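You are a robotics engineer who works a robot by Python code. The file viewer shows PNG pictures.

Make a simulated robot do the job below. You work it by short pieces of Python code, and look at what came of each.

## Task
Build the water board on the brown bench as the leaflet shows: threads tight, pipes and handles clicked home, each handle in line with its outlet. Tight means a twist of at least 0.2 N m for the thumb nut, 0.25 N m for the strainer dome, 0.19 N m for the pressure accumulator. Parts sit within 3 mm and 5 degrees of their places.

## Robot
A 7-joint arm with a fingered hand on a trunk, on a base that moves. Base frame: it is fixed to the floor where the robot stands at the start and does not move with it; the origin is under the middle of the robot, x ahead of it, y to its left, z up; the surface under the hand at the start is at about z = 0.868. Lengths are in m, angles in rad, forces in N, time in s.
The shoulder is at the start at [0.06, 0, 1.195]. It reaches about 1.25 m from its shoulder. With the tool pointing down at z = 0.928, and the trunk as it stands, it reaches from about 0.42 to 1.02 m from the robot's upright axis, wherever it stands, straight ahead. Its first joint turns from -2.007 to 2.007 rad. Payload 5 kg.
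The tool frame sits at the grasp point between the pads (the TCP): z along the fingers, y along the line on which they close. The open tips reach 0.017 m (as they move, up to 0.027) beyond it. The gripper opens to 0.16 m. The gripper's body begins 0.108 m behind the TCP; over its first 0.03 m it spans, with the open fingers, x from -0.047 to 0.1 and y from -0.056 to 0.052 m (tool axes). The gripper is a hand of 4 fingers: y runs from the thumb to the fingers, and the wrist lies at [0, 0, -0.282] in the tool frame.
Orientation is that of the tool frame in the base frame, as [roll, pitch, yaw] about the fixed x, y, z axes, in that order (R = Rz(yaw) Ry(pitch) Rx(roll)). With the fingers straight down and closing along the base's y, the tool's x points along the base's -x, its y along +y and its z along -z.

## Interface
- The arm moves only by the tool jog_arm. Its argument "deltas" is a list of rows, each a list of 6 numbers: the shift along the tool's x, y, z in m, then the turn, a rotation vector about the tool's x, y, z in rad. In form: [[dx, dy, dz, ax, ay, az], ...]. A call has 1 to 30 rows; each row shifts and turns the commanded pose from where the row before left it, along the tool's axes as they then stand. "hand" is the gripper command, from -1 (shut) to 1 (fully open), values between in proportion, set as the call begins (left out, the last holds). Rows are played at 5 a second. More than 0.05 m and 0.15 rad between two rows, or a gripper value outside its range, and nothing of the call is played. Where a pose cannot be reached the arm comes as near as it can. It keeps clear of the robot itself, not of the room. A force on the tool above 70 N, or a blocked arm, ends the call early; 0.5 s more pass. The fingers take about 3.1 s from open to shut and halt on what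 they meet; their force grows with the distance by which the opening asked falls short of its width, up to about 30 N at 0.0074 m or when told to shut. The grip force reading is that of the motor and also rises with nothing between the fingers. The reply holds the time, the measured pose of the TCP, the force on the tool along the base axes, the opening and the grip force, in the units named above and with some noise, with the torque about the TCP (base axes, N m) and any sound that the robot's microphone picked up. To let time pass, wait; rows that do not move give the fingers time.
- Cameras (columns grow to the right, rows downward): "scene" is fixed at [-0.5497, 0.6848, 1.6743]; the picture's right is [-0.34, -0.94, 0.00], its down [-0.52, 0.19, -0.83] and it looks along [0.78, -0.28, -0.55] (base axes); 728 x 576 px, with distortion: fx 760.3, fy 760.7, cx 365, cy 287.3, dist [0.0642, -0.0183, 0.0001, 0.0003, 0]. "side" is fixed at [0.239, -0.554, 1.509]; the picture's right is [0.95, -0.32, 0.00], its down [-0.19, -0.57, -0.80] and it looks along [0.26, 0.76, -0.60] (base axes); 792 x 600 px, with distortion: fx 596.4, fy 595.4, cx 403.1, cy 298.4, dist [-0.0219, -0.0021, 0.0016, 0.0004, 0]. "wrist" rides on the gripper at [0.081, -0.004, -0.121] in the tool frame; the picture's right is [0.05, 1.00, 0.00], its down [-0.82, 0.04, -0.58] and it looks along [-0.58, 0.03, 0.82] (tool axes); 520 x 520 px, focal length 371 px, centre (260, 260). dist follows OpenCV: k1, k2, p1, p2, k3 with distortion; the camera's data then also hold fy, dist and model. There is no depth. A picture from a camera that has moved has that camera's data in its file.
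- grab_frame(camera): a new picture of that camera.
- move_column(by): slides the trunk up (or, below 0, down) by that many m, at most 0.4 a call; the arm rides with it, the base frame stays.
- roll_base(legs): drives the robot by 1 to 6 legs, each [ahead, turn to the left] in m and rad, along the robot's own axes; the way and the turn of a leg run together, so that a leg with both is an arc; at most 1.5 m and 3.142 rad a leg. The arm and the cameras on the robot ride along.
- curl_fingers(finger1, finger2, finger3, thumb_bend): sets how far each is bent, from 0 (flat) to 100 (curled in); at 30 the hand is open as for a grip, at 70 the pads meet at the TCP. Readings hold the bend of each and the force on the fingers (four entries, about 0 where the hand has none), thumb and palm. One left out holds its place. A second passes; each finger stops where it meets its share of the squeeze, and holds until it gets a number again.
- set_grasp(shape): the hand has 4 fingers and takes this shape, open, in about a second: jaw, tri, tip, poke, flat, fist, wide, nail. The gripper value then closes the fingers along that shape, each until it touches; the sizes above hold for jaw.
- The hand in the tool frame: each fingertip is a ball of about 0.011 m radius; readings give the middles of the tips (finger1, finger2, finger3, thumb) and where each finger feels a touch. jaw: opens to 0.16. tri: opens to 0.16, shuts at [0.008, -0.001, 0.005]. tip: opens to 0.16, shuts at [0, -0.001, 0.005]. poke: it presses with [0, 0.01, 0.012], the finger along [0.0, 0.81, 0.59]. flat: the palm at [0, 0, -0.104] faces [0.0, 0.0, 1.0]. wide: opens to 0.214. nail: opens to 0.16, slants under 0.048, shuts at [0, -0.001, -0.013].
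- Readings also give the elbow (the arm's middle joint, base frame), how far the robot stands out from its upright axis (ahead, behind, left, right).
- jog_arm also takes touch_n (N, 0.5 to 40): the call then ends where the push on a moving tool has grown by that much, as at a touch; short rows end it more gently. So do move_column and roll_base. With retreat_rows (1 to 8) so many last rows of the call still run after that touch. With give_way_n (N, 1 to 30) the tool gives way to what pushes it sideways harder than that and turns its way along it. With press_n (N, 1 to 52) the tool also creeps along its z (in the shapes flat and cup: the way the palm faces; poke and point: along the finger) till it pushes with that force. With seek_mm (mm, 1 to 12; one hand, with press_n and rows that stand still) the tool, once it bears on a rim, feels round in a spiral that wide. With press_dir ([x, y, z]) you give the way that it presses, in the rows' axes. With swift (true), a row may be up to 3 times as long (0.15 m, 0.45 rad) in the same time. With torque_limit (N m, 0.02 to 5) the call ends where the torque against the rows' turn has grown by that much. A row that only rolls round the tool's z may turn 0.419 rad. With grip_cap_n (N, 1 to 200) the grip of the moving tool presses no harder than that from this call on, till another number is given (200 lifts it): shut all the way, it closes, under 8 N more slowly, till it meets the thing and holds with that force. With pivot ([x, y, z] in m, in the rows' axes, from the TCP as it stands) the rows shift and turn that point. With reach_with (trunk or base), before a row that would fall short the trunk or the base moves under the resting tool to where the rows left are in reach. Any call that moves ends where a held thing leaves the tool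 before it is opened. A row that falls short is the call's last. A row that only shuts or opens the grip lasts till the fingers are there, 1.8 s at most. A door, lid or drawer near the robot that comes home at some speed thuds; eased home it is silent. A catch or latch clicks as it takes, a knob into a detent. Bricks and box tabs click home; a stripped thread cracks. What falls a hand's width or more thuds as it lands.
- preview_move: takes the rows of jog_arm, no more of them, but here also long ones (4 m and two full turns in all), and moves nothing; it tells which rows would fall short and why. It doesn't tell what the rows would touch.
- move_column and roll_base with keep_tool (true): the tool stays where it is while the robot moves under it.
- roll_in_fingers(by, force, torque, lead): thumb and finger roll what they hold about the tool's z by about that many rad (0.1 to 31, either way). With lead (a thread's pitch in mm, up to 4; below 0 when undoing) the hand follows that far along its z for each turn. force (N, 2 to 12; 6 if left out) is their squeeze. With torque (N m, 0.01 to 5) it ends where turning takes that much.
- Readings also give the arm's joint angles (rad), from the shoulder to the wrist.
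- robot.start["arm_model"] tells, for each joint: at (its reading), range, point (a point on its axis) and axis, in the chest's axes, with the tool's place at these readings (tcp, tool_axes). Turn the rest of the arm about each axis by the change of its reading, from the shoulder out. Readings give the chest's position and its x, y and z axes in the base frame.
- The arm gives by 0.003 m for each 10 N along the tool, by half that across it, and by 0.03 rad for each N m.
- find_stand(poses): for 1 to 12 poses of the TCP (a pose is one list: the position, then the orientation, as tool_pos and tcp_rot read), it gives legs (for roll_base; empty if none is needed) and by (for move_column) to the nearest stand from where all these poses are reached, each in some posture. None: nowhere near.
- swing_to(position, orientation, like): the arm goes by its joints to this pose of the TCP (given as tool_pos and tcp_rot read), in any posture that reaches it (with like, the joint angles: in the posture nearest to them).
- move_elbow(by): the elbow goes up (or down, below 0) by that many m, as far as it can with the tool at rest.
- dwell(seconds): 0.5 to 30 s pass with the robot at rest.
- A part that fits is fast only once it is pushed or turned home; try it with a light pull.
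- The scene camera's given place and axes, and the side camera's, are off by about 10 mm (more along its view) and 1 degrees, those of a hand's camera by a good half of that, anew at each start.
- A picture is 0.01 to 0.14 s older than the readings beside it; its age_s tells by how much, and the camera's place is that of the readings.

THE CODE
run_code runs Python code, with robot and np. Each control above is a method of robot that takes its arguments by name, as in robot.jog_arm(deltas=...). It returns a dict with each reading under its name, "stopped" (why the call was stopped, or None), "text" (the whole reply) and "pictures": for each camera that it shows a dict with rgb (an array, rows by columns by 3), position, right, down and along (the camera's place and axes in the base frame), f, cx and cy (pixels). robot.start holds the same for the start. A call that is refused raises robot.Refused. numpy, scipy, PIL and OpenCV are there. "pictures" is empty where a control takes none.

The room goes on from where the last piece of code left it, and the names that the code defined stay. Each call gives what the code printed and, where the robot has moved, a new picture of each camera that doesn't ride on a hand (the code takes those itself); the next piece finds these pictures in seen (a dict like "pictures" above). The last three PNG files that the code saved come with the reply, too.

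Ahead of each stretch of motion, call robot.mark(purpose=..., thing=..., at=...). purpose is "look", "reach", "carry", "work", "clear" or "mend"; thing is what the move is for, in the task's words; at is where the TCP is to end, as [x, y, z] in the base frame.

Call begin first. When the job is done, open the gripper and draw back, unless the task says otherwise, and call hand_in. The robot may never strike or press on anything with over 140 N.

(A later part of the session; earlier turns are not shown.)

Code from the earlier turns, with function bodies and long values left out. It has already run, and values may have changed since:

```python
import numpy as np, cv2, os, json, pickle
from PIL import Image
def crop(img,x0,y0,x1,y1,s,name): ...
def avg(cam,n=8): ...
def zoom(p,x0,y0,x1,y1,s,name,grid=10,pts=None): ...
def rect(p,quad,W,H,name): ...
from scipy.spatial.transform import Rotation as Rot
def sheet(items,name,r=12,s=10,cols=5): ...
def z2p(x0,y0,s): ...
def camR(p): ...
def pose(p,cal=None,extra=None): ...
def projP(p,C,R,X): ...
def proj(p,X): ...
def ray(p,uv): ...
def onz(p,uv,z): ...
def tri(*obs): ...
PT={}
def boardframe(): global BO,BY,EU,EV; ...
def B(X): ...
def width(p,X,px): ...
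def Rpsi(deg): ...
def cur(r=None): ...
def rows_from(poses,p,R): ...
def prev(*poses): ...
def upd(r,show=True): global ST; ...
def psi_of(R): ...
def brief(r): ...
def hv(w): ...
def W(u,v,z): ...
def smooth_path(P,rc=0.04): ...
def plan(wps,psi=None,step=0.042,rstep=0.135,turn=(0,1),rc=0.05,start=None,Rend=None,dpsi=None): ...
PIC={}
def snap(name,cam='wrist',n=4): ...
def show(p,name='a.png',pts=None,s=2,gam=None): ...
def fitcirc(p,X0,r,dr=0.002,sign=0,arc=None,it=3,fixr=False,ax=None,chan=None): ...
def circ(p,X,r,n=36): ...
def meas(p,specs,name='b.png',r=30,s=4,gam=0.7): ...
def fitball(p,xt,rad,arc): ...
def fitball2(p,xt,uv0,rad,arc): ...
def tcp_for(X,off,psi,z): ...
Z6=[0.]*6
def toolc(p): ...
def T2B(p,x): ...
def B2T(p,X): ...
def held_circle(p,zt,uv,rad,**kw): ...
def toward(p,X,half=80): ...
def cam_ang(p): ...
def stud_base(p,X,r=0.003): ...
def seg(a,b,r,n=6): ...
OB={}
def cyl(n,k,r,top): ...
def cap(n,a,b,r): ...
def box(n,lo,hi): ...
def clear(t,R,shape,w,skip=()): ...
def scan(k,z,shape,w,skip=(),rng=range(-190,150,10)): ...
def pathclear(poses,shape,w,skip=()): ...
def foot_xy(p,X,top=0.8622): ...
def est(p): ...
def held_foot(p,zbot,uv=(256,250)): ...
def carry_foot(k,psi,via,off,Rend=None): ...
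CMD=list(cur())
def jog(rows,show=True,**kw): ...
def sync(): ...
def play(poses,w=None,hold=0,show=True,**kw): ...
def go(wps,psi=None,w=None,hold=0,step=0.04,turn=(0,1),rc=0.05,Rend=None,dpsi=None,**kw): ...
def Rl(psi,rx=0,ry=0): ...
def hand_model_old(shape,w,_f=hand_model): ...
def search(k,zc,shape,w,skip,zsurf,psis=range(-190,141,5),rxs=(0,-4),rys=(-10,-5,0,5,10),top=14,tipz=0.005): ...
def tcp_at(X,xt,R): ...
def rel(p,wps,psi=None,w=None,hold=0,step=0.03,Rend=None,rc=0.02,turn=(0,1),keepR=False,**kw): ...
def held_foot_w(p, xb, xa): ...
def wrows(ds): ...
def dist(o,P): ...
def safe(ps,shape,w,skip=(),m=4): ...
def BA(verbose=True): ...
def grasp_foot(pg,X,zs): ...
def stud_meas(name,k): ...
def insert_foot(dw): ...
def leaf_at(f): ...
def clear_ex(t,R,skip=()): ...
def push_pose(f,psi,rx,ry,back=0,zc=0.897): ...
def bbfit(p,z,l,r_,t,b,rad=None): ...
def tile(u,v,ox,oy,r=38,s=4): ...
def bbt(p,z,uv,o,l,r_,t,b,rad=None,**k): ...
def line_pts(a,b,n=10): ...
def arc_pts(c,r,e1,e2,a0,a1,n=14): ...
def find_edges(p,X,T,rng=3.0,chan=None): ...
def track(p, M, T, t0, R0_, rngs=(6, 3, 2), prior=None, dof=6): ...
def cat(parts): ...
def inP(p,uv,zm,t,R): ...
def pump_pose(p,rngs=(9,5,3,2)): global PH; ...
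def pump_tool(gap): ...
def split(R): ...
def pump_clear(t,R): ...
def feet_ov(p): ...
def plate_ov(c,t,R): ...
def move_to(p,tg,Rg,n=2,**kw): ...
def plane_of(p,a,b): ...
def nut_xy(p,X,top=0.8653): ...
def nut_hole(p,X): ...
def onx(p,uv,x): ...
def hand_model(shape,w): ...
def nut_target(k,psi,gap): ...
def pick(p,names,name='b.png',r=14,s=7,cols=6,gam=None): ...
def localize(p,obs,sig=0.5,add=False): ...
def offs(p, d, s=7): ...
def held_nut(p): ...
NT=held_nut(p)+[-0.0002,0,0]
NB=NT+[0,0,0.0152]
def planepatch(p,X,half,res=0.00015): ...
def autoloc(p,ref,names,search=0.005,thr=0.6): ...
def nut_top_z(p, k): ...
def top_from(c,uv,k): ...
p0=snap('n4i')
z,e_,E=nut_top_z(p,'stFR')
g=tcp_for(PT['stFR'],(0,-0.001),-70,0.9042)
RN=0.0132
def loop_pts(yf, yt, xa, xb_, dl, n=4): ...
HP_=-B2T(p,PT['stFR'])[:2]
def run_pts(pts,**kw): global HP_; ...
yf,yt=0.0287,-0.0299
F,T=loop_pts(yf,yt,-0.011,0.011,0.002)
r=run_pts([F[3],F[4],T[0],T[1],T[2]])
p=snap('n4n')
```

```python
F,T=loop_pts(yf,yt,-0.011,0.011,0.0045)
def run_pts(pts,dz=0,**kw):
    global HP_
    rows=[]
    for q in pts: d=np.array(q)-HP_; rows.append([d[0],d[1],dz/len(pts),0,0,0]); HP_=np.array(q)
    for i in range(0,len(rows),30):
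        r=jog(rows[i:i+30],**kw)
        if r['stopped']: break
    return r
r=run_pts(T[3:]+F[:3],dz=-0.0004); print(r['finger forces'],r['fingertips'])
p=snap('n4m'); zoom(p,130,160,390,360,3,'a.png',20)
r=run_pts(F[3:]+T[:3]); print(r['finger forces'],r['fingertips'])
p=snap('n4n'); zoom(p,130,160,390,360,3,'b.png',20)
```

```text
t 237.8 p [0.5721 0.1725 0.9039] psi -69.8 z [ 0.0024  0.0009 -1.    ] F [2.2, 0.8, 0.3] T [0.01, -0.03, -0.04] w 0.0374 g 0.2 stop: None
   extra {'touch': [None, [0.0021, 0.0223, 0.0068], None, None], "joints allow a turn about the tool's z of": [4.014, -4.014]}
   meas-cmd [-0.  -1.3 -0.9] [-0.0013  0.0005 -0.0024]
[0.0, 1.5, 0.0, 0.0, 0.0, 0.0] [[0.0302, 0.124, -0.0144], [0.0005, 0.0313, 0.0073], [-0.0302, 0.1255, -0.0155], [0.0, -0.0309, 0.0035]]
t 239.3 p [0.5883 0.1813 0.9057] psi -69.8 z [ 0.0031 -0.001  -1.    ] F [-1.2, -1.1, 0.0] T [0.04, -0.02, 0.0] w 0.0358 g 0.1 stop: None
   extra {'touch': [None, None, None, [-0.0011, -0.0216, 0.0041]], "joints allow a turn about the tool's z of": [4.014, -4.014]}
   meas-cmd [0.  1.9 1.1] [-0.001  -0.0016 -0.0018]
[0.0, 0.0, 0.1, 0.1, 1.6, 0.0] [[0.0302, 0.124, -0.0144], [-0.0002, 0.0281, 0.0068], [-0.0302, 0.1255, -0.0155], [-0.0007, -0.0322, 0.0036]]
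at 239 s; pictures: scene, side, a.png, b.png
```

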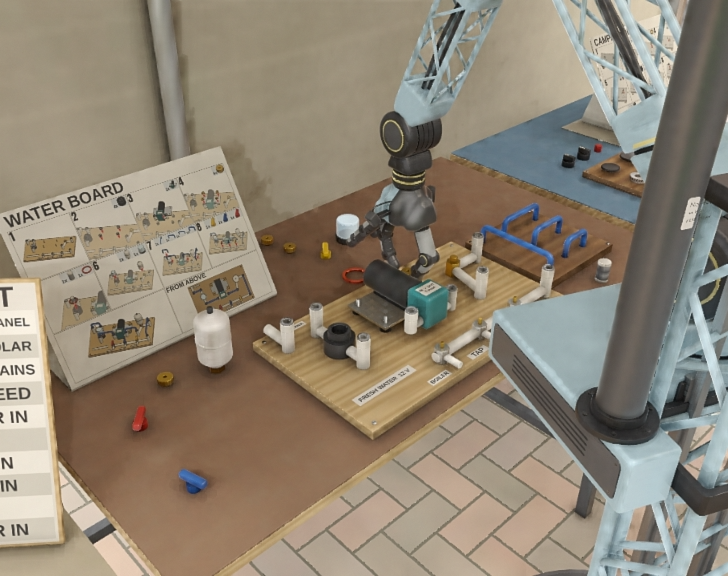

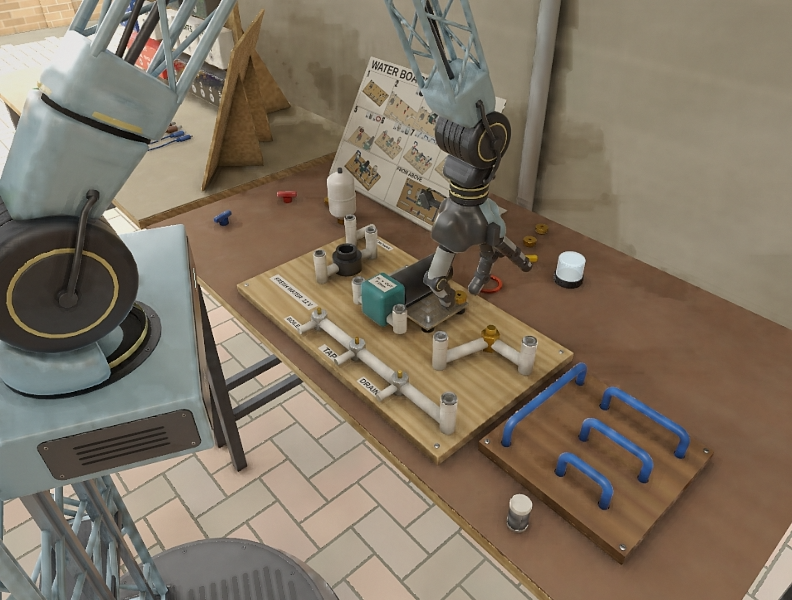

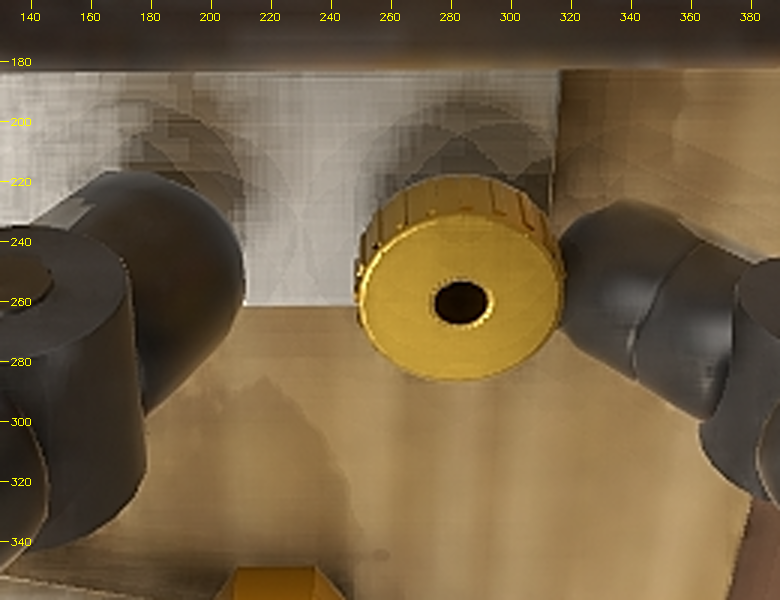

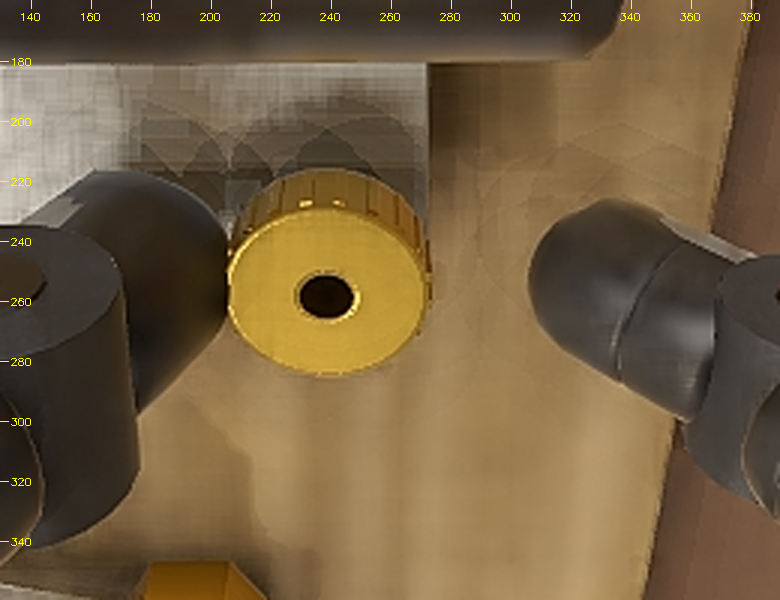

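```python
F,T=loop_pts(yf,yt,-0.011,0.011,0.007)
r=run_pts(T[3:]+F+T+F+T+F+T+[(0.005,0.002),(0.0,0.0)]); print(r['finger forces'],r['fingertips'])
p=snap('n4o'); autoloc(p,PIC['n4l'],['stNR','tee','bFR','rFL']); print(B2T(p,PT['stFR']),toolc(p)[0],nut_top_z(p,'stFR')[:2])
zoom(p,130,160,390,360,4,'a.png',20)
```

```text
t 245.8 p [0.5915 0.1796 0.905 ] psi -69.8 z [ 0.0012 -0.0017 -1.    ] F [-2.9, -3.8, 0.0] T [-0.03, 0.03, 0.07] w 0.0363 g 0.2 stop: None
   extra {'touch': [None, None, None, [0.0008, -0.0236, 0.0051]], "joints allow a turn about the tool's z of": [4.014, -4.014]}
   meas-cmd [ 0.9 -1.1  0.1] [ 0.0013 -0.0012 -0.0014]
t 247.1 p [0.5833 0.1764 0.9043] psi -69.8 z [ 0.0034  0.0012 -1.    ] F [-1.1, -0.2, -0.4] T [0.0, 0.01, 0.0] w 0.0342 g 0.0 stop: None
   extra {'touch': [None, None, None, [0.0006, -0.0134, 0.0028]], "joints allow a turn about the tool's z of": [4.014, -4.014]}
   meas-cmd [ 2.5 -0.4 -0.6] [-0.002   0.0011 -0.001 ]
[0.1, 0.0, 0.0, 0.0, 0.5, 0.0] [[0.0302, 0.124, -0.0144], [0.0005, 0.0276, 0.006], [-0.0302, 0.1255, -0.0155], [-0.0003, -0.0263, 0.0035]]
stNR 0.89 [0.6 0. ]; tee 0.95 [0.7 0. ]; bFR 0.95 [0.7 0. ]; rFL 0.71 [ 0.9 -0.2]; extra [-0.5 -0.1 -0.   0.2 -0.5  0.3] res [ 0.  -0.  -0.1  0.   0.1  0.  -0.  -0.1]
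[-0.0008 -0.0024  0.0084] [0.5832 0.1781 0.9042] (np.float64(0.9012133389006385), array([-0.2, -0.1]))
at 247 s; pictures: scene, side, a.png
```

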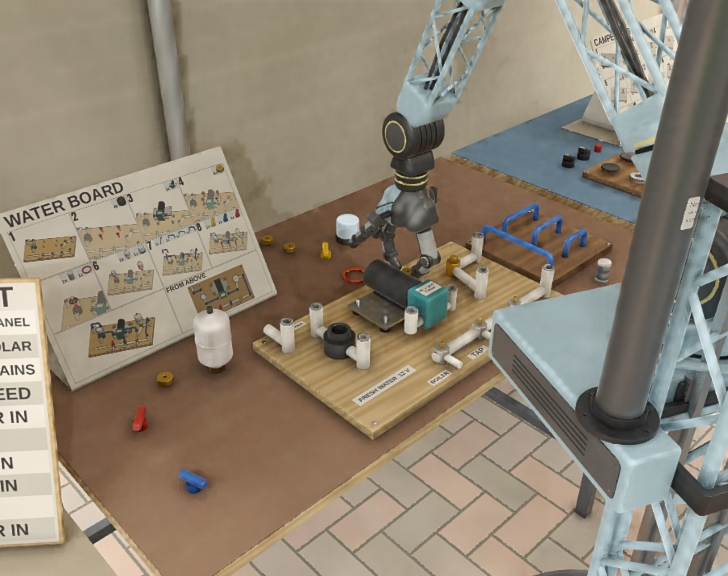

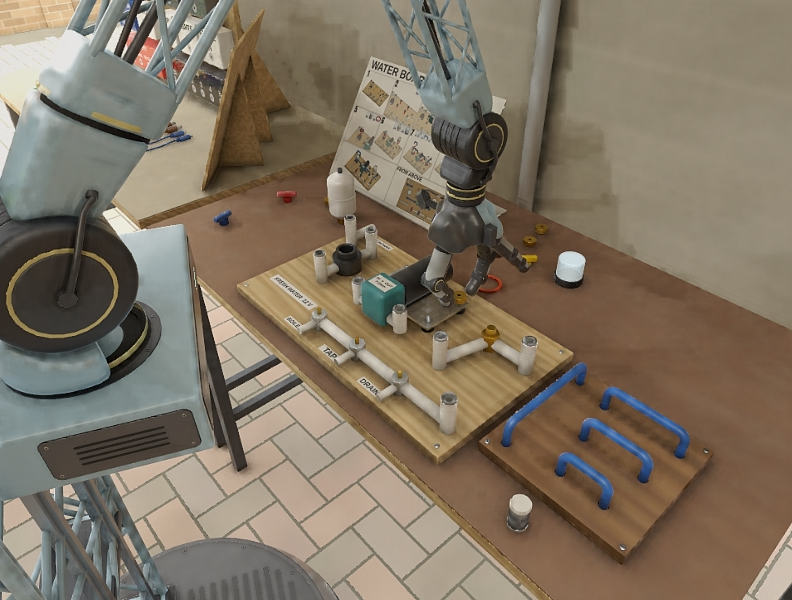

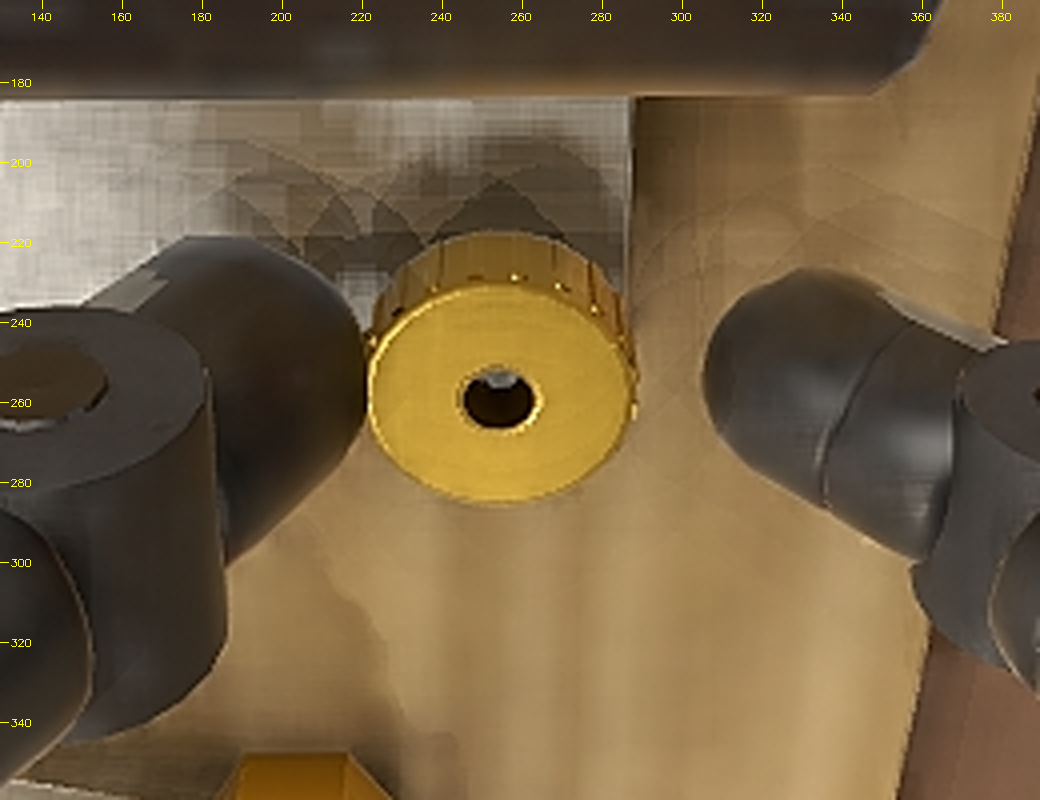

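```python
def turn_rows(piv,ang,n):
    piv=np.array([piv[0],piv[1],0.]); Rz=Rot.from_rotvec([0,0,ang/n]).as_matrix()
    return [np.r_[piv-Rz@piv,0,0,ang/n]]*n
def tz(r,piv):
    t,R=cur(r); F=np.array(r.get('mean force',r['wrist_force'])); T=np.array(r['ft_torque'])-np.cross(R@np.r_[piv[:2],0.005],F); return T[2]
piv=B2T(p,PT['stFR'])[:2]
r=jog([[piv[0],0,0,0,0,0]]+[Z6]*4,hand=-1,grip_cap_n=18); piv[0]=0; print(r['finger forces'],r['fingertips'])
r=jog(turn_rows(piv,0.45,12),torque_limit=0.25); print(r['finger forces'],tz(r,piv)); print(r['text'][-400:])
p=snap('n4p'); zoom(p,130,160,390,360,4,'a.png',20)
```

```text
t 249.6 p [0.5832 0.1768 0.9048] psi -69.8 z [ 0.0034  0.0012 -1.    ] F [2.2, 1.3, 0.2] T [0.06, -0.05, 0.02] w 0.0218 g 18.0 stop: None
   extra {'mean force': [1.88, 0.97, -0.05], 'touch': [None, [-0.0017, 0.0115, 0.0053], None, [0.0017, -0.0142, 0.0033]], "joints allow a turn about the tool's z of": [4.014, -4.014]}
   meas-cmd [1.5 0.9 0. ] [-0.0015  0.0008 -0.0008]
[0.0, 11.8, 0.0, 0.0, 9.7, 0.1] [[0.03, 0.096, 0.0038], [0.0005, 0.0182, 0.0059], [-0.0295, 0.0991, 0.0034], [-0.0006, -0.0238, 0.0034]]
t 252.3 p [0.5819 0.1766 0.9045] psi -95.8 z [ 0.0049  0.0025 -1.    ] F [4.0, 2.8, 0.1] T [-0.01, -0.08, 0.04] w 0.0211 g 18.1 stop: None
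   extra {'touch': [None, [-0.0012, 0.0123, 0.0059], None, [0.0019, -0.0132, 0.0029]], "joints allow a turn about the tool's z of": [3.665, -4.363]}
   meas-cmd [-0.3  1.5 -0.3] [-0.0021  0.0025  0.0034]
[0.0, 16.5, 0.0, 0.1, 12.7, 0.0] 0.047618231715910855
s: [-0.415, 0.599, -0.11, 2.11, 0.15, 0.435, 0.288]
elbow: [0.3517, 0.1254, 1.5848]
joints allow a turn about the tool's z of: [3.665, -4.363]
trunk travel left (down, up): [-0.552, 0.438]
robot x, y, heading: [0.0013, 0.0024, -0.004]
stands out: [0.693, 0.31, 0.35, 0.35]
chest position: [-0.0002, -0.0008, 1.1966]
chest axes: [[1.0, -0.0001, -0.0002], [0.0001, 1.0, -0.0005], [0.0002, 0.0005, 1.0]]
at 252 s; pictures: scene, side, a.png
```

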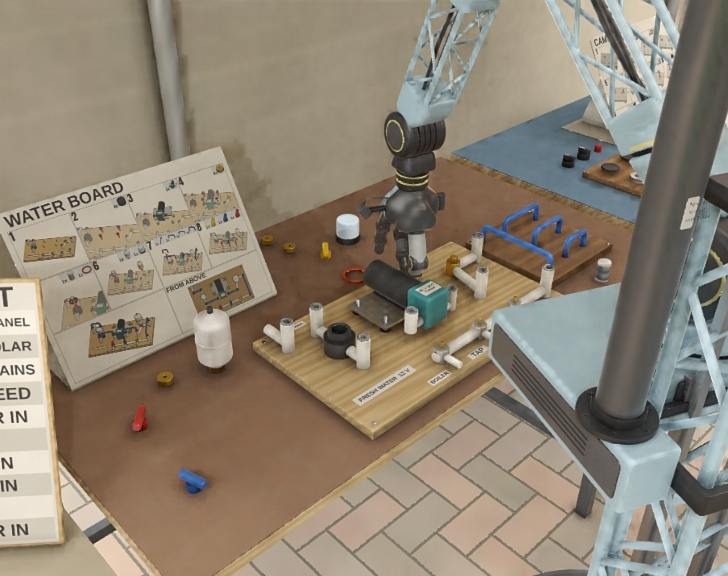

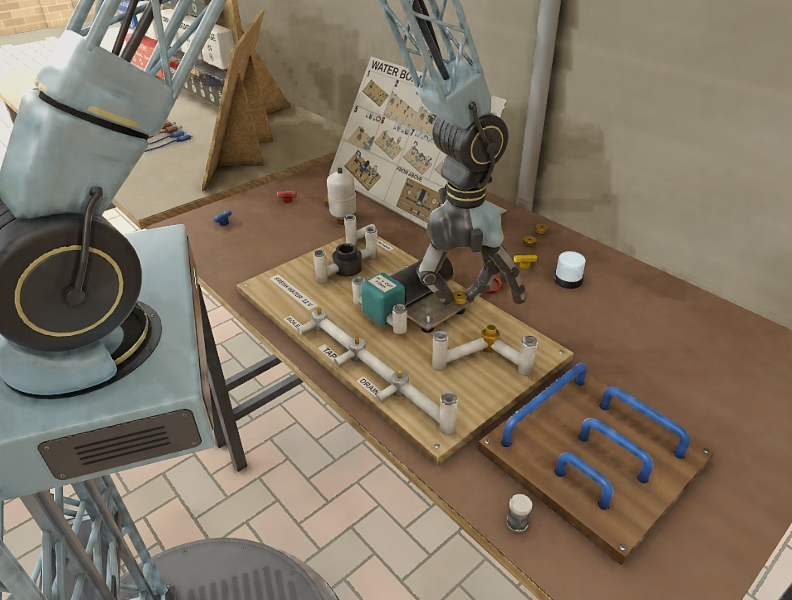

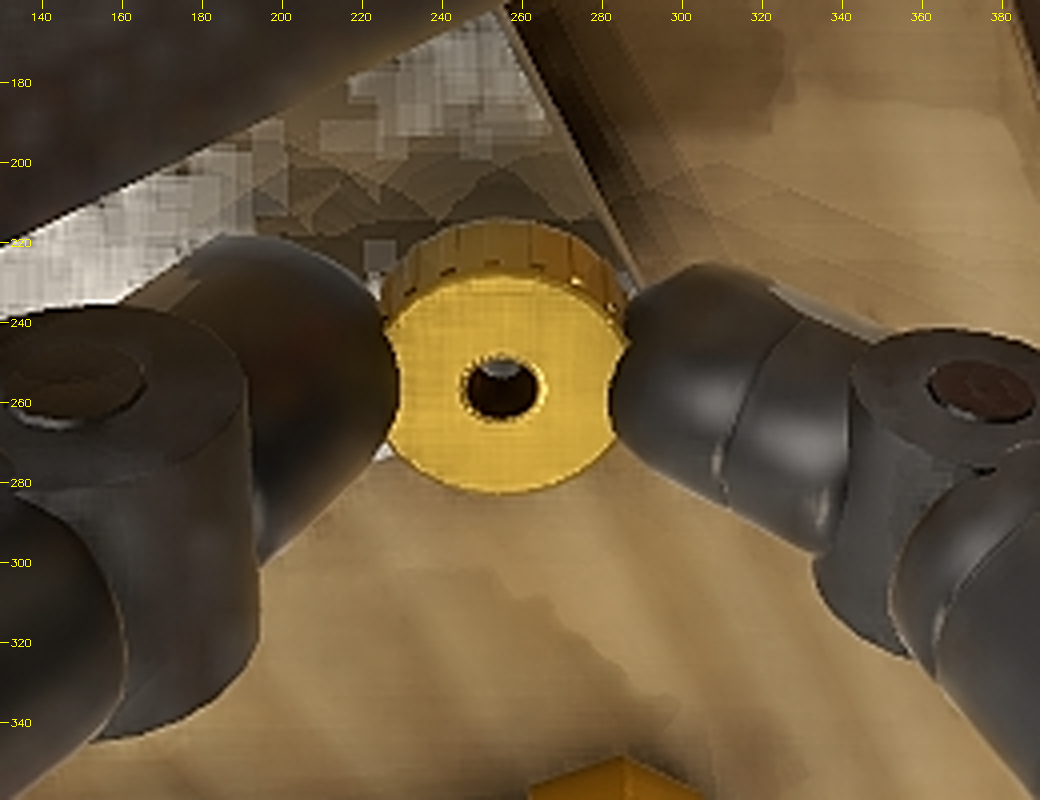

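```python
def loop_pts(yf,yt,xa,xb_,df,n=4):
    F=[(x,np.sqrt(0.0226**2-x*x)-yf-df) for x in np.linspace(xb_,xa,n+1)]
    T=[(x,-np.sqrt(0.0243**2-x*x)-yt+df) for x in np.linspace(xa,xb_,n+1)]
    return F,T
def loops(n,F,T):
    pts=[(F[0][0]*0.7,F[0][1]*0.2)]
    for i in range(n):
        pts+=F+[(F[-1][0],T[0][1]*0.5)]+T
        pts+=[(T[-1][0],F[0][1]*0.5)] if i<n-1 else [(T[-1][0]*0.7,T[-1][1]*0.15),(0.0,-0.0003),(0.0,0.0)]
    return pts
r=jog([Z6],hand=hv(0.030))
r=jog(turn_rows(piv,-0.45,2)+[Z6]); print(r['fingertips'])
p=snap('n4q'); autoloc(p,PIC['n4l'],['stNR','tee','bFR','rFL']); print(B2T(p,PT['stFR']),toolc(p)[0],nut_top_z(p,'stFR')[:2])
HP_=-B2T(p,PT['stFR'])[:2]
yf,yt=0.0256,-0.0272
F,T=loop_pts(yf,yt,-0.012,0.012,0.009)
pts=loops(2,F,T); print(len(pts))
r=run_pts(pts[:4]); print(r['finger forces'],r['fingertips'])
r=run_pts(pts[4:]); print(r['finger forces'],r['fingertips'])
p=snap('n4r'); autoloc(p,PIC['n4l'],['stNR','tee','bFR','rFL']); print(B2T(p,PT['stFR']),toolc(p)[0],nut_top_z(p,'stFR')[:2])
Image.fromarray(np.hstack([zoom(PIC['n4q'],200,200,320,300,5,None,20),zoom(p,200,200,320,300,5,None,20)])).save('a.png')
```

```text
t 253.8 p [0.582  0.1767 0.9049] psi -95.6 z [ 0.0028  0.0017 -1.    ] F [0.2, -0.5, 0.0] T [-0.02, 0.02, 0.0] w 0.0297 g 0.0 stop: None
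   extra {'mean force': [0.85, 0.98, -0.36], "joints allow a turn about the tool's z of": [3.665, -4.363]}
   meas-cmd [-0.1  1.3  0.2] [ 0.0004  0.0009 -0.0004]
t 254.6 p [0.5813 0.1756 0.9061] psi -69.6 z [ 0.0021  0.0018 -1.    ] F [0.5, 0.1, 0.3] T [0.02, 0.02, 0.05] w 0.029 g 0.0 stop: None
   extra {"joints allow a turn about the tool's z of": [4.014, -4.014]}
   meas-cmd [-0.7 -1.2  1.3] [ 0.0006  0.001  -0.0033]
[[0.0296, 0.1241, -0.0154], [-0.0004, 0.025, 0.007], [-0.0299, 0.1246, -0.0153], [0.0, -0.0273, 0.0039]]
stNR 0.85 [-0.4 -0.6]; tee 0.94 [ 0.3 -1.3]; bFR 0.89 [ 1.  -0.9]; rFL 0.88 [ 0.9 -1.6]; extra [ 0.1 -0.3  0.9  0.3 -0.3  0.7] res [ 0.1 -0.  -0.  -0.1 -0.3  0.1  0.1 -0.1]
[ 0.0008 -0.0014  0.0095] [0.5828 0.1763 0.9053] (np.float64(0.9011390575013272), array([-0.1, -0. ]))
27
t 255.9 p [0.5694 0.1742 0.9056] psi -69.9 z [ 0.0055  0.0041 -1.    ] F [4.8, 5.4, -0.2] T [0.03, 0.01, 0.04] w 0.0324 g 0.0 stop: None
   extra {'touch': [None, [-0.0013, 0.0228, 0.0067], None, None], "joints allow a turn about the tool's z of": [4.014, -4.014]}
   meas-cmd [0.4 1.6 0.6] [-0.0035  0.0018  0.0015]
[0.0, 6.5, 0.0, 0.0, 0.1, 0.0] [[0.0299, 0.1247, -0.0154], [-0.0002, 0.0309, 0.0081], [-0.0299, 0.1246, -0.0153], [0.0, -0.0273, 0.0039]]
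t 261.0 p [0.5798 0.1758 0.9056] psi -70.0 z [ 0.0034  0.0012 -1.    ] F [0.5, -0.8, -0.2] T [0.01, 0.03, 0.04] w 0.0278 g 0.0 stop: None
   extra {"joints allow a turn about the tool's z of": [4.014, -4.014]}
   meas-cmd [-0.5 -1.3  0.4] [ 0.0003 -0.0007  0.0031]
[0.1, 0.1, 0.0, 0.0, 0.0, 0.0] [[0.0299, 0.1247, -0.0154], [0.0001, 0.0249, 0.0057], [-0.0299, 0.1246, -0.0153], [0.0, -0.024, 0.0022]]
stNR 0.81 [-0.6 -1.3]; tee 0.93 [-0.3 -2.1]; bFR 0.92 [ 0.4 -2.7]; rFL 0.84 [ 0.4 -3.1]; extra [ 0.6 -0.7  0.1  1.6  0.6 -0.9] res [-0.1 -0.   0.1  0.1  0.  -0.2  0.1 -0.2]
[-0.0002  0.0013  0.0082] [0.58   0.1763 0.904 ] (np.float64(0.9004365173969006), array([-0.1, -0.1]))
at 261 s; pictures: scene, side, a.png
```

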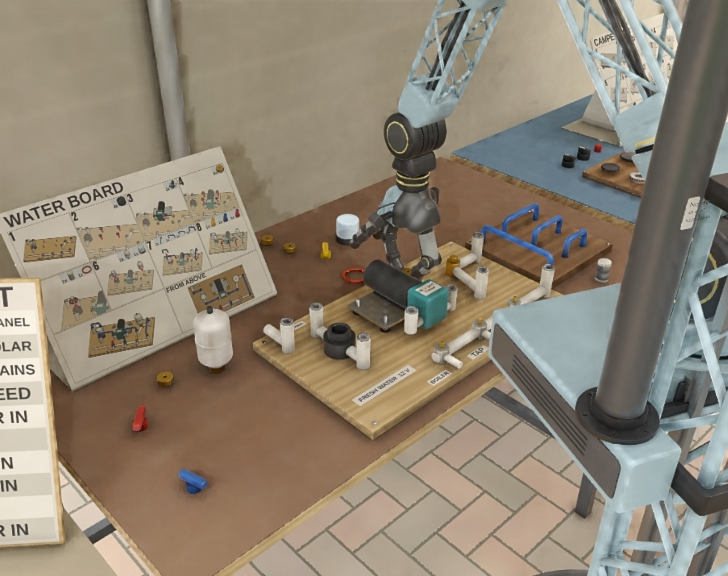

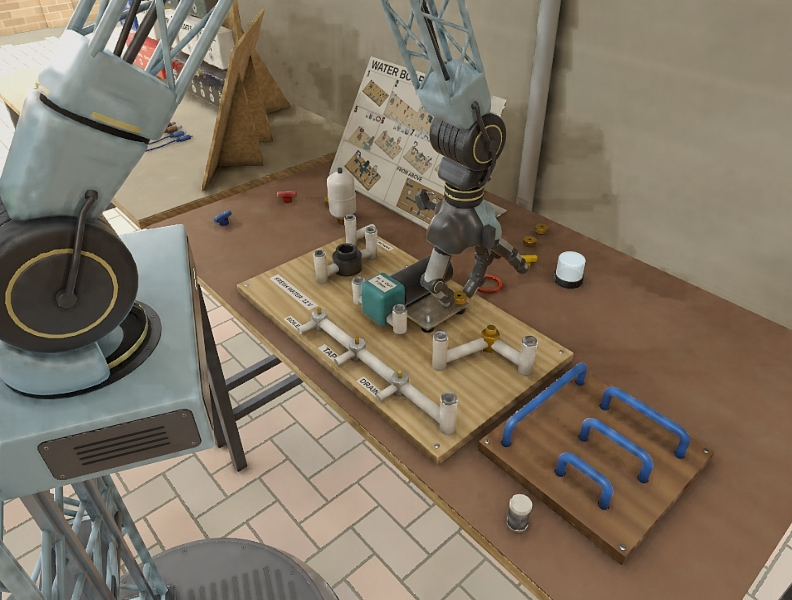

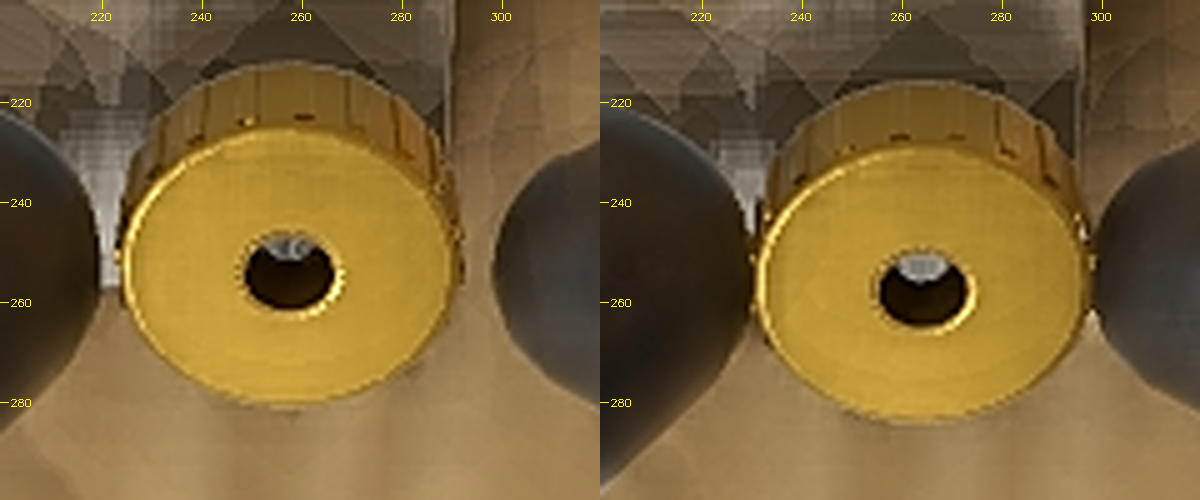

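```python
import inspect
for k,v in PT.items(): print(k,np.round(v,4),np.round(B(v),1))
for k,o in OB.items(): print(k,[np.round(x,1).tolist() if not isinstance(x,str) else x for x in o])
print(NT,NB,HP_,CMD[0]); print(list(PIC.keys()))
```

```text
acc [0.4759 0.573  0.9766] [-339.5  154.4  976.6]
bFL [0.4977 0.4844 0.8686] [-249.6  139.4  868.6]
bFR [0.6947 0.0254 0.8686] [250.  138.8 868.6]
bNL [0.242  0.3749 0.8686] [-250.1 -138.7  868.6]
bNR [ 0.4395 -0.0839  0.8686] [ 249.4 -138.9  868.6]
dome [0.8254 0.2149 0.8986] [127.6 333.8 898.6]
f1 [0.5408 0.4635 0.8622] [-213.3  170.7  862.2]
f2 [0.6031 0.4026 0.8621] [-132.7  203.8  862.1]
f3 [0.5752 0.3067 0.88  ] [-55.7 140.3 880. ]
f4 [ 0.7594 -0.0385  0.8621] [334.2 172.9 862.1]
n1 [0.4656 0.6597 0.8651] [-423.2  179.3  865.1]
n2 [0.8632 0.3862 0.8651] [-14.7 436.2 865.1]
n3 [0.8146 0.3498 0.8651] [ -0.6 377.2 865.1]
n4 [0.828  0.0591 0.865 ] [271.7 274.5 865. ]
pA [0.3919 0.5134 0.8981] [-318.1   53.7  898.1]
pB [0.3531 0.6097 0.8981] [-421.8   56.2  898.1]
rFL [ 0.693  -0.0196  0.8698] [290.6 119.4 869.8]
rFR [ 0.7755 -0.211   0.8698] [499.  119.4 869.8]
rNL [ 0.506  -0.1004  0.8698] [290.8 -84.3 869.8]
rNR [ 0.5878 -0.2916  0.8698] [498.8 -84.9 869.8]
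ring [0.673  0.2516 0.8538] [ 33.7 208.3 853.8]
sAccIn [0.4994 0.0597 0.929 ] [141.1 -27.1 929. ]
sAccOut [0.6201 0.0065 0.929 ] [237.8  62.8 929. ]
sMan [ 0.4644 -0.0604  0.929 ] [ 237.6 -106.7  929. ]
sStrIn [0.4881 0.3895 0.9291] [-166.2   93.   929.1]
sStrOut [0.3783 0.3432 0.929 ] [-167.1  -26.1  929. ]
sTank [0.4625 0.4499 0.929 ] [-231.8   93.4  929. ]
scr [ 0.4948 -0.2141  0.8922] [ 390.9 -139.6  892.2]
stFL [0.529  0.298  0.8957] [-66.   94.4 895.7]
stFR [0.5813 0.1765 0.8958] [ 66.3  94.3 895.8]
stNL [0.4625 0.2695 0.8957] [-66.1  22.  895.7]
stNR [0.515  0.1484 0.8958] [ 65.8  22.4 895.8]
str [0.4333 0.3665 0.912 ] [-166.7   33.6  912. ]
tee [0.5912 0.0735 0.9082] [164.8  62.7 908.2]
v1 [0.3469 0.213  0.906 ] [ -60.  -106.5  906. ]
v2 [0.3861 0.1214 0.906 ] [  39.7 -106.7  906. ]
v3 [0.4254 0.0293 0.9061] [ 139.8 -107.1  906.1]
tA1 [0.7221 0.0871 0.9748] [204.1 188.4 974.8]
tA2 [ 0.7528 -0.0115  0.9713] [306.8 177.5 971.3]
tA3 [0.7824 0.0878 0.9749] [227.3 243.9 974.9]
tAt [ 0.752  -0.0717  0.9736] [361.7 152.9 973.6]
t01 [0.6043 0.0838 1.1886] [ 160.5   78.8 1188.6]
t02 [0.635  0.0836 1.1881] [ 172.9  107.  1188.1]
t03 [0.6649 0.0834 1.1882] [ 184.9  134.3 1188.2]
t0t [ 0.6347 -0.098   1.1899] [ 339.6   34.8 1189.9]
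h1 [0.352  0.482  0.8543] [-305.     4.7  854.3]
h2 [0.2852 0.4547 0.8544] [-306.4  -67.5  854.4]
h3 [0.3018 0.6047 0.8543] [-437.5    7.1  854.3]
h4 [0.235  0.5773 0.8544] [-438.8  -65.2  854.4]
red1 [0.3939 0.7002 0.8688] [-488.8  129.4  868.8]
red2 [0.3521 0.7137 0.8706] [-517.7   96.3  870.6]
yel1 [0.7902 0.2774 0.8697] [ 56.2 326.1 869.7]
yel2 [0.7458 0.2887 0.8723] [ 28.4 289.8 872.3]
blue1 [0.2404 0.6646 0.8684] [-516.8  -25.7  868.4]
blue2 [0.2048 0.6351 0.8721] [-503.8  -70.   872.1]
motorEnd [0.2344 0.5032 0.8868] [-371.   -95.   886.8]
label [0.3595 0.5561 0.9172] [-370.1   40.8  917.2]
L1 [ 0.5297 -0.1122  0.87  ] [311.  -67.2 870. ]
L2 [ 0.685  -0.0449  0.87  ] [310.7 102.  870. ]
A1 [ 0.6928 -0.0983  0.87  ] [362.8  88.  870. ]
A2 [ 0.7385 -0.2043  0.87  ] [478.2  88.1 870. ]
B1 [ 0.6334 -0.1379  0.87  ] [375.7  17.8 870. ]
B2 [ 0.6692 -0.2206  0.87  ] [465.7  18.  870. ]
C1 [ 0.5744 -0.1774  0.87  ] [388.6 -52.  870. ]
C2 [ 0.6005 -0.2371  0.87  ] [453.7 -51.6 870. ]
f1o [0.5923 0.4621 0.8621] [-191.6  217.4  862.1]
f3o [0.7367 0.3759 0.8621] [-55.3 316.  862.1]
sTank ['cyl', [-231.0, 92.8], 11.5, 929]
sStrIn ['cyl', [-166.0, 93.1], 11.5, 929]
sStrOut ['cyl', [-166.7, -26.2], 11.5, 929]
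sAccIn ['cyl', [140.9, -26.9], 11.5, 929]
sAccOut ['cyl', [237.2, 62.8], 11.5, 929]
sMan ['cyl', [237.1, -106.3], 11.5, 929]
stFL ['cyl', [-65.4, 93.7], 3, 896]
stNL ['cyl', [-66.1, 22.0], 3, 896]
stFR ['cyl', [66.1, 94.0], 3, 896]
stNR ['cyl', [65.6, 22.1], 3, 896]
n1 ['cyl', [-423.3, 179.0], 13.5, 865]
n2 ['cyl', [-14.7, 436.2], 13.5, 865]
n3 ['cyl', [-0.5, 377.1], 13.5, 865]
v1 ['cyl', [-59.8, -106.4], 13, 896]
v1s ['cyl', [-59.8, -106.4], 3.5, 907]
v2 ['cyl', [39.8, -106.6], 13, 896]
v2s ['cyl', [39.8, -106.6], 3.5, 907]
v3 ['cyl', [139.6, -106.9], 13, 896]
v3s ['cyl', [139.6, -106.9], 3.5, 907]
str ['cyl', [-166.0, 33.1], 28, 900]
neck ['cyl', [-166.0, 33.1], 20, 913]
tee ['cyl', [164.5, 62.9], 16, 899]
teen ['cyl', [164.5, 62.9], 8, 909]
ring ['cyl', [33.9, 207.9], 27.5, 855]
dome ['cyl', [127.7, 333.2], 27, 899]
scr ['cyl', [390.3, -139.3], 14, 893]
acc ['cyl', [-338.6, 153.9], 29, 966]
accv ['cyl', [-338.6, 153.9], 5, 977]
strpipe ['cap', [-166.0, 93.0, 882.0], [-166.0, -26.0, 882.0], 8]
tankpipe ['cap', [-231.0, 93.0, 882.0], [-231.0, 146.0, 882.0], 8]
accp1 ['cap', [141.0, -27.0, 882.0], [164.0, 63.0, 882.0], 8]
accp2 ['cap', [237.0, 63.0, 882.0], [164.0, 63.0, 882.0], 8]
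man ['cap', [-75.0, -106.0, 882.0], [237.0, -106.0, 882.0], 9]
v1o ['cap', [-59.8, -106.0, 882.0], [-59.8, -147.0, 882.0], 6]
v2o ['cap', [39.8, -106.0, 882.0], [39.8, -147.0, 882.0], 6]
v3o ['cap', [139.6, -106.0, 882.0], [139.6, -147.0, 882.0], 6]
red ['cap', [-489.2, 132.8, 868.8], [-518.3, 99.9, 870.6], 7]
yel ['cap', [56.6, 327.3, 869.7], [28.6, 291.1, 872.3], 7]
blue ['cap', [-517.9, -22.1, 868.4], [-505.0, -66.5, 872.1], 7]
pipeL ['cap', [309.8, -67.1, 903.0], [310.1, 102.1, 903.0], 6]
leg1L ['cyl', [309.8, -67.1], 6, 900]
leg2L ['cyl', [310.1, 102.1], 6, 900]
pipeA ['cap', [362.2, 87.9, 903.0], [477.6, 87.5, 903.0], 6]
leg1A ['cyl', [362.2, 87.9], 6, 900]
leg2A ['cyl', [477.6, 87.5], 6, 900]
pipeB ['cap', [374.8, 17.7, 903.0], [464.8, 17.5, 903.0], 6]
leg1B ['cyl', [374.8, 17.7], 6, 900]
leg2B ['cyl', [464.8, 17.5], 6, 900]
pipeC ['cap', [387.4, -52.2, 903.0], [452.6, -52.1, 903.0], 6]
leg1C ['cyl', [387.4, -52.2], 6, 900]
leg2C ['cyl', [452.6, -52.1], 6, 900]
board ['box', [-262.0, -153.0, 840.0], [262.0, 153.0, 868.0]]
rack ['box', [281.0, -95.0, 840.0], [508.0, 129.0, 870.0]]
wall ['box', [-2000.0, 550.0, 0.0], [2000.0, 900.0, 3000.0]]
leafbase ['leafb']
leaflet ['leaf']
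wallpipe ['cyl', [-141.0, 541.0], 25, 3000]
motor ['cap', [0.0, 30.0, 915.5], [0.0, 92.0, 915.5], 28.5]
motorend ['box', [-20.0, 90.0, 890.0], [20.0, 120.0, 936.0]]
head ['box', [-31.0, -44.0, 884.0], [31.0, 6.0, 947.0]]
plate ['box', [-80.0, 8.0, 868.0], [80.0, 108.0, 884.0]]
pL ['cyl', [-52.0, -27.0], 11.5, 928]
pR ['cyl', [52.0, -27.0], 11.5, 928]
pLp ['cap', [-52.0, -27.0, 900.0], [52.0, -27.0, 900.0], 9]
[-0.0003 -0.0025  0.0034] [-0.0003 -0.0025  0.0186] [0. 0.] [0.5802 0.1768 0.9053]
['f4a', 'f4b', 'd', 's', 'f4c', 'f4d', 'f4e', 's1a', 's1b', 's1c', 's1d', 'f2a', 'f2b', 'f2c', 's2a', 's2b', 's2c', 'f3a', 'f3b', 'f3c', 's3a', 'sM', 'dM', 'f3d', 'f3e', 'f3f', 's3b', 's3c', 'lp0', 'lp1', 'lp2', 'f1a', 'f1b', 'f1c', 's4a', 's4b', 's4c', 'pu0', 'pu1', 'pu2', 'pu3', 'pu4', 'pu5', 'pu6', 'n4a', 'n4b', 'hd', 'hs', 'n4c', 'n4d', 'n4e', 'n4f', 'n4g', 'n4h', 'n4i', 'n4j', 'n4k', 'n4l', 'n4m', 'n4n', 'n4o', 'n4p', 'n4q', 'n4r']
at 261 s; pictures: none, as the robot has not moved
```

```python
names=['cur','sync','jog','wrows','plan','play','go','rel','move_to','hv','Rpsi','Rl','tcp_for','tcp_at','upd','snap']
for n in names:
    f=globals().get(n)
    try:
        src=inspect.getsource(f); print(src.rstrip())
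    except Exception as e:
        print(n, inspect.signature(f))
p=snap('n4s','wrist',2); show(p,'a.png')
s_=snap('s','scene',1); d_=snap('d','side',1)
zoom(s_,0,0,999,999,2,'b.png',40); zoom(d_,0,0,999,999,2,'c.png',40)
```

```text
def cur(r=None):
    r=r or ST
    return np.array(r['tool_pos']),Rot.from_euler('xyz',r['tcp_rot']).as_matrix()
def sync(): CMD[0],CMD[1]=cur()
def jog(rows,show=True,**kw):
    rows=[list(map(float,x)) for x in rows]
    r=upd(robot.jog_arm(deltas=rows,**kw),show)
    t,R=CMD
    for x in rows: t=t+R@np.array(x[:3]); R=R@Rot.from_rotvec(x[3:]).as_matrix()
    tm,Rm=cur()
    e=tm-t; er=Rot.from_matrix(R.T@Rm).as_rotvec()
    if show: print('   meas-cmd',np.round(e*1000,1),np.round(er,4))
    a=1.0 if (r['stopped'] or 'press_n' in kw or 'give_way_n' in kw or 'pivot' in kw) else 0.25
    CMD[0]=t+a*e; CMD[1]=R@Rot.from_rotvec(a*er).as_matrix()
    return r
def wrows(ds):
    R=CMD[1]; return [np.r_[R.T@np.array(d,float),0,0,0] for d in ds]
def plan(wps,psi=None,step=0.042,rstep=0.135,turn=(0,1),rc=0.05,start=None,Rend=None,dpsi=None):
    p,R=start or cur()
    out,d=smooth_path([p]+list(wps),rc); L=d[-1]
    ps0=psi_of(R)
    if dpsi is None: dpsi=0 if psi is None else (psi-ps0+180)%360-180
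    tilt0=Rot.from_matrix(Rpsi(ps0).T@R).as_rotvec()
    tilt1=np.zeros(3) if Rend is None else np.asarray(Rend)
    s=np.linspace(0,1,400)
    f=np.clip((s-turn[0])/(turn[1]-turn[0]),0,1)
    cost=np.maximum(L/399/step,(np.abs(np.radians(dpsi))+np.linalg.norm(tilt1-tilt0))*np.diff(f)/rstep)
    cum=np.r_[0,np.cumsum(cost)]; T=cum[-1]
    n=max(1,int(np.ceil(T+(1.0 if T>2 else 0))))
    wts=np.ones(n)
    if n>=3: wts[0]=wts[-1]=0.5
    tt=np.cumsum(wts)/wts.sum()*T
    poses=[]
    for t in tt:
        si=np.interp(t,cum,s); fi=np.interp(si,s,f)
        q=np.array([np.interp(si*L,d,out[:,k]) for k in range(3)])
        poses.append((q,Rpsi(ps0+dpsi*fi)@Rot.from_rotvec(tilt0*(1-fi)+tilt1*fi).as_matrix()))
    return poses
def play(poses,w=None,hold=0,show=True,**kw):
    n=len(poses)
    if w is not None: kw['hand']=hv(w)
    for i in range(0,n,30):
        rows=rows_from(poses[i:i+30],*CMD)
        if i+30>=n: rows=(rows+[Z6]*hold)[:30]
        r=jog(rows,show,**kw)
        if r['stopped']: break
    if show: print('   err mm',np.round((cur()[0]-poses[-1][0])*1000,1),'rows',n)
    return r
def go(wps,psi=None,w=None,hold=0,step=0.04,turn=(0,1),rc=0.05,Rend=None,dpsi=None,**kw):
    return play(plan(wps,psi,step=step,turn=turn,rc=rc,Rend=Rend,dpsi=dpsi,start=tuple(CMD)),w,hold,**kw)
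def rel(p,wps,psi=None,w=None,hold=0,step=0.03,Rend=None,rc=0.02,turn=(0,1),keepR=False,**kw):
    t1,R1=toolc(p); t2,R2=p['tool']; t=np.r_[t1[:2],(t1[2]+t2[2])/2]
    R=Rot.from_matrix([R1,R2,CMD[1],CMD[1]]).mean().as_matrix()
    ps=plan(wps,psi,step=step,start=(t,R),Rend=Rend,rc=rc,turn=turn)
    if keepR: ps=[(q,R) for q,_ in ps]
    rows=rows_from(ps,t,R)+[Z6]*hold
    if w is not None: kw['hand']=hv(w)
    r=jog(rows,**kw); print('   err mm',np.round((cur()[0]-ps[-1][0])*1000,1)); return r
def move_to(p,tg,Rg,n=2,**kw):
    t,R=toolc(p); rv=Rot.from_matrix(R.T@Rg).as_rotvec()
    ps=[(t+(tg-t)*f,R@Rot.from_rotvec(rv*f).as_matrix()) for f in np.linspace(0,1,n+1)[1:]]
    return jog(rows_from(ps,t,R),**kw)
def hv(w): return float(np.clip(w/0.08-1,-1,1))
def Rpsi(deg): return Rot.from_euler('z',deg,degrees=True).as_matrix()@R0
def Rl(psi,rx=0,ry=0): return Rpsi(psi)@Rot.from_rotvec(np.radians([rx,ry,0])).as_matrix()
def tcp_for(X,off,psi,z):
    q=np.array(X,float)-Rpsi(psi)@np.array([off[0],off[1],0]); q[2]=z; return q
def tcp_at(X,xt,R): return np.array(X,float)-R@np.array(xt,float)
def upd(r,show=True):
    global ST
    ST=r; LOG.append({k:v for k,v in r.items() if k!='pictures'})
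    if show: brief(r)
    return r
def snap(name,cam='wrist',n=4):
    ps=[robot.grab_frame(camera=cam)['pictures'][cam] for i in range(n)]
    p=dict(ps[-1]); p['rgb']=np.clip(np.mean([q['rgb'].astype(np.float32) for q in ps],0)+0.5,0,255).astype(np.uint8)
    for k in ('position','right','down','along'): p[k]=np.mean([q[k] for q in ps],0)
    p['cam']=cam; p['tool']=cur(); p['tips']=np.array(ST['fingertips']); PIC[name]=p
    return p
at 261 s; pictures: a.png, b.png, c.png
```

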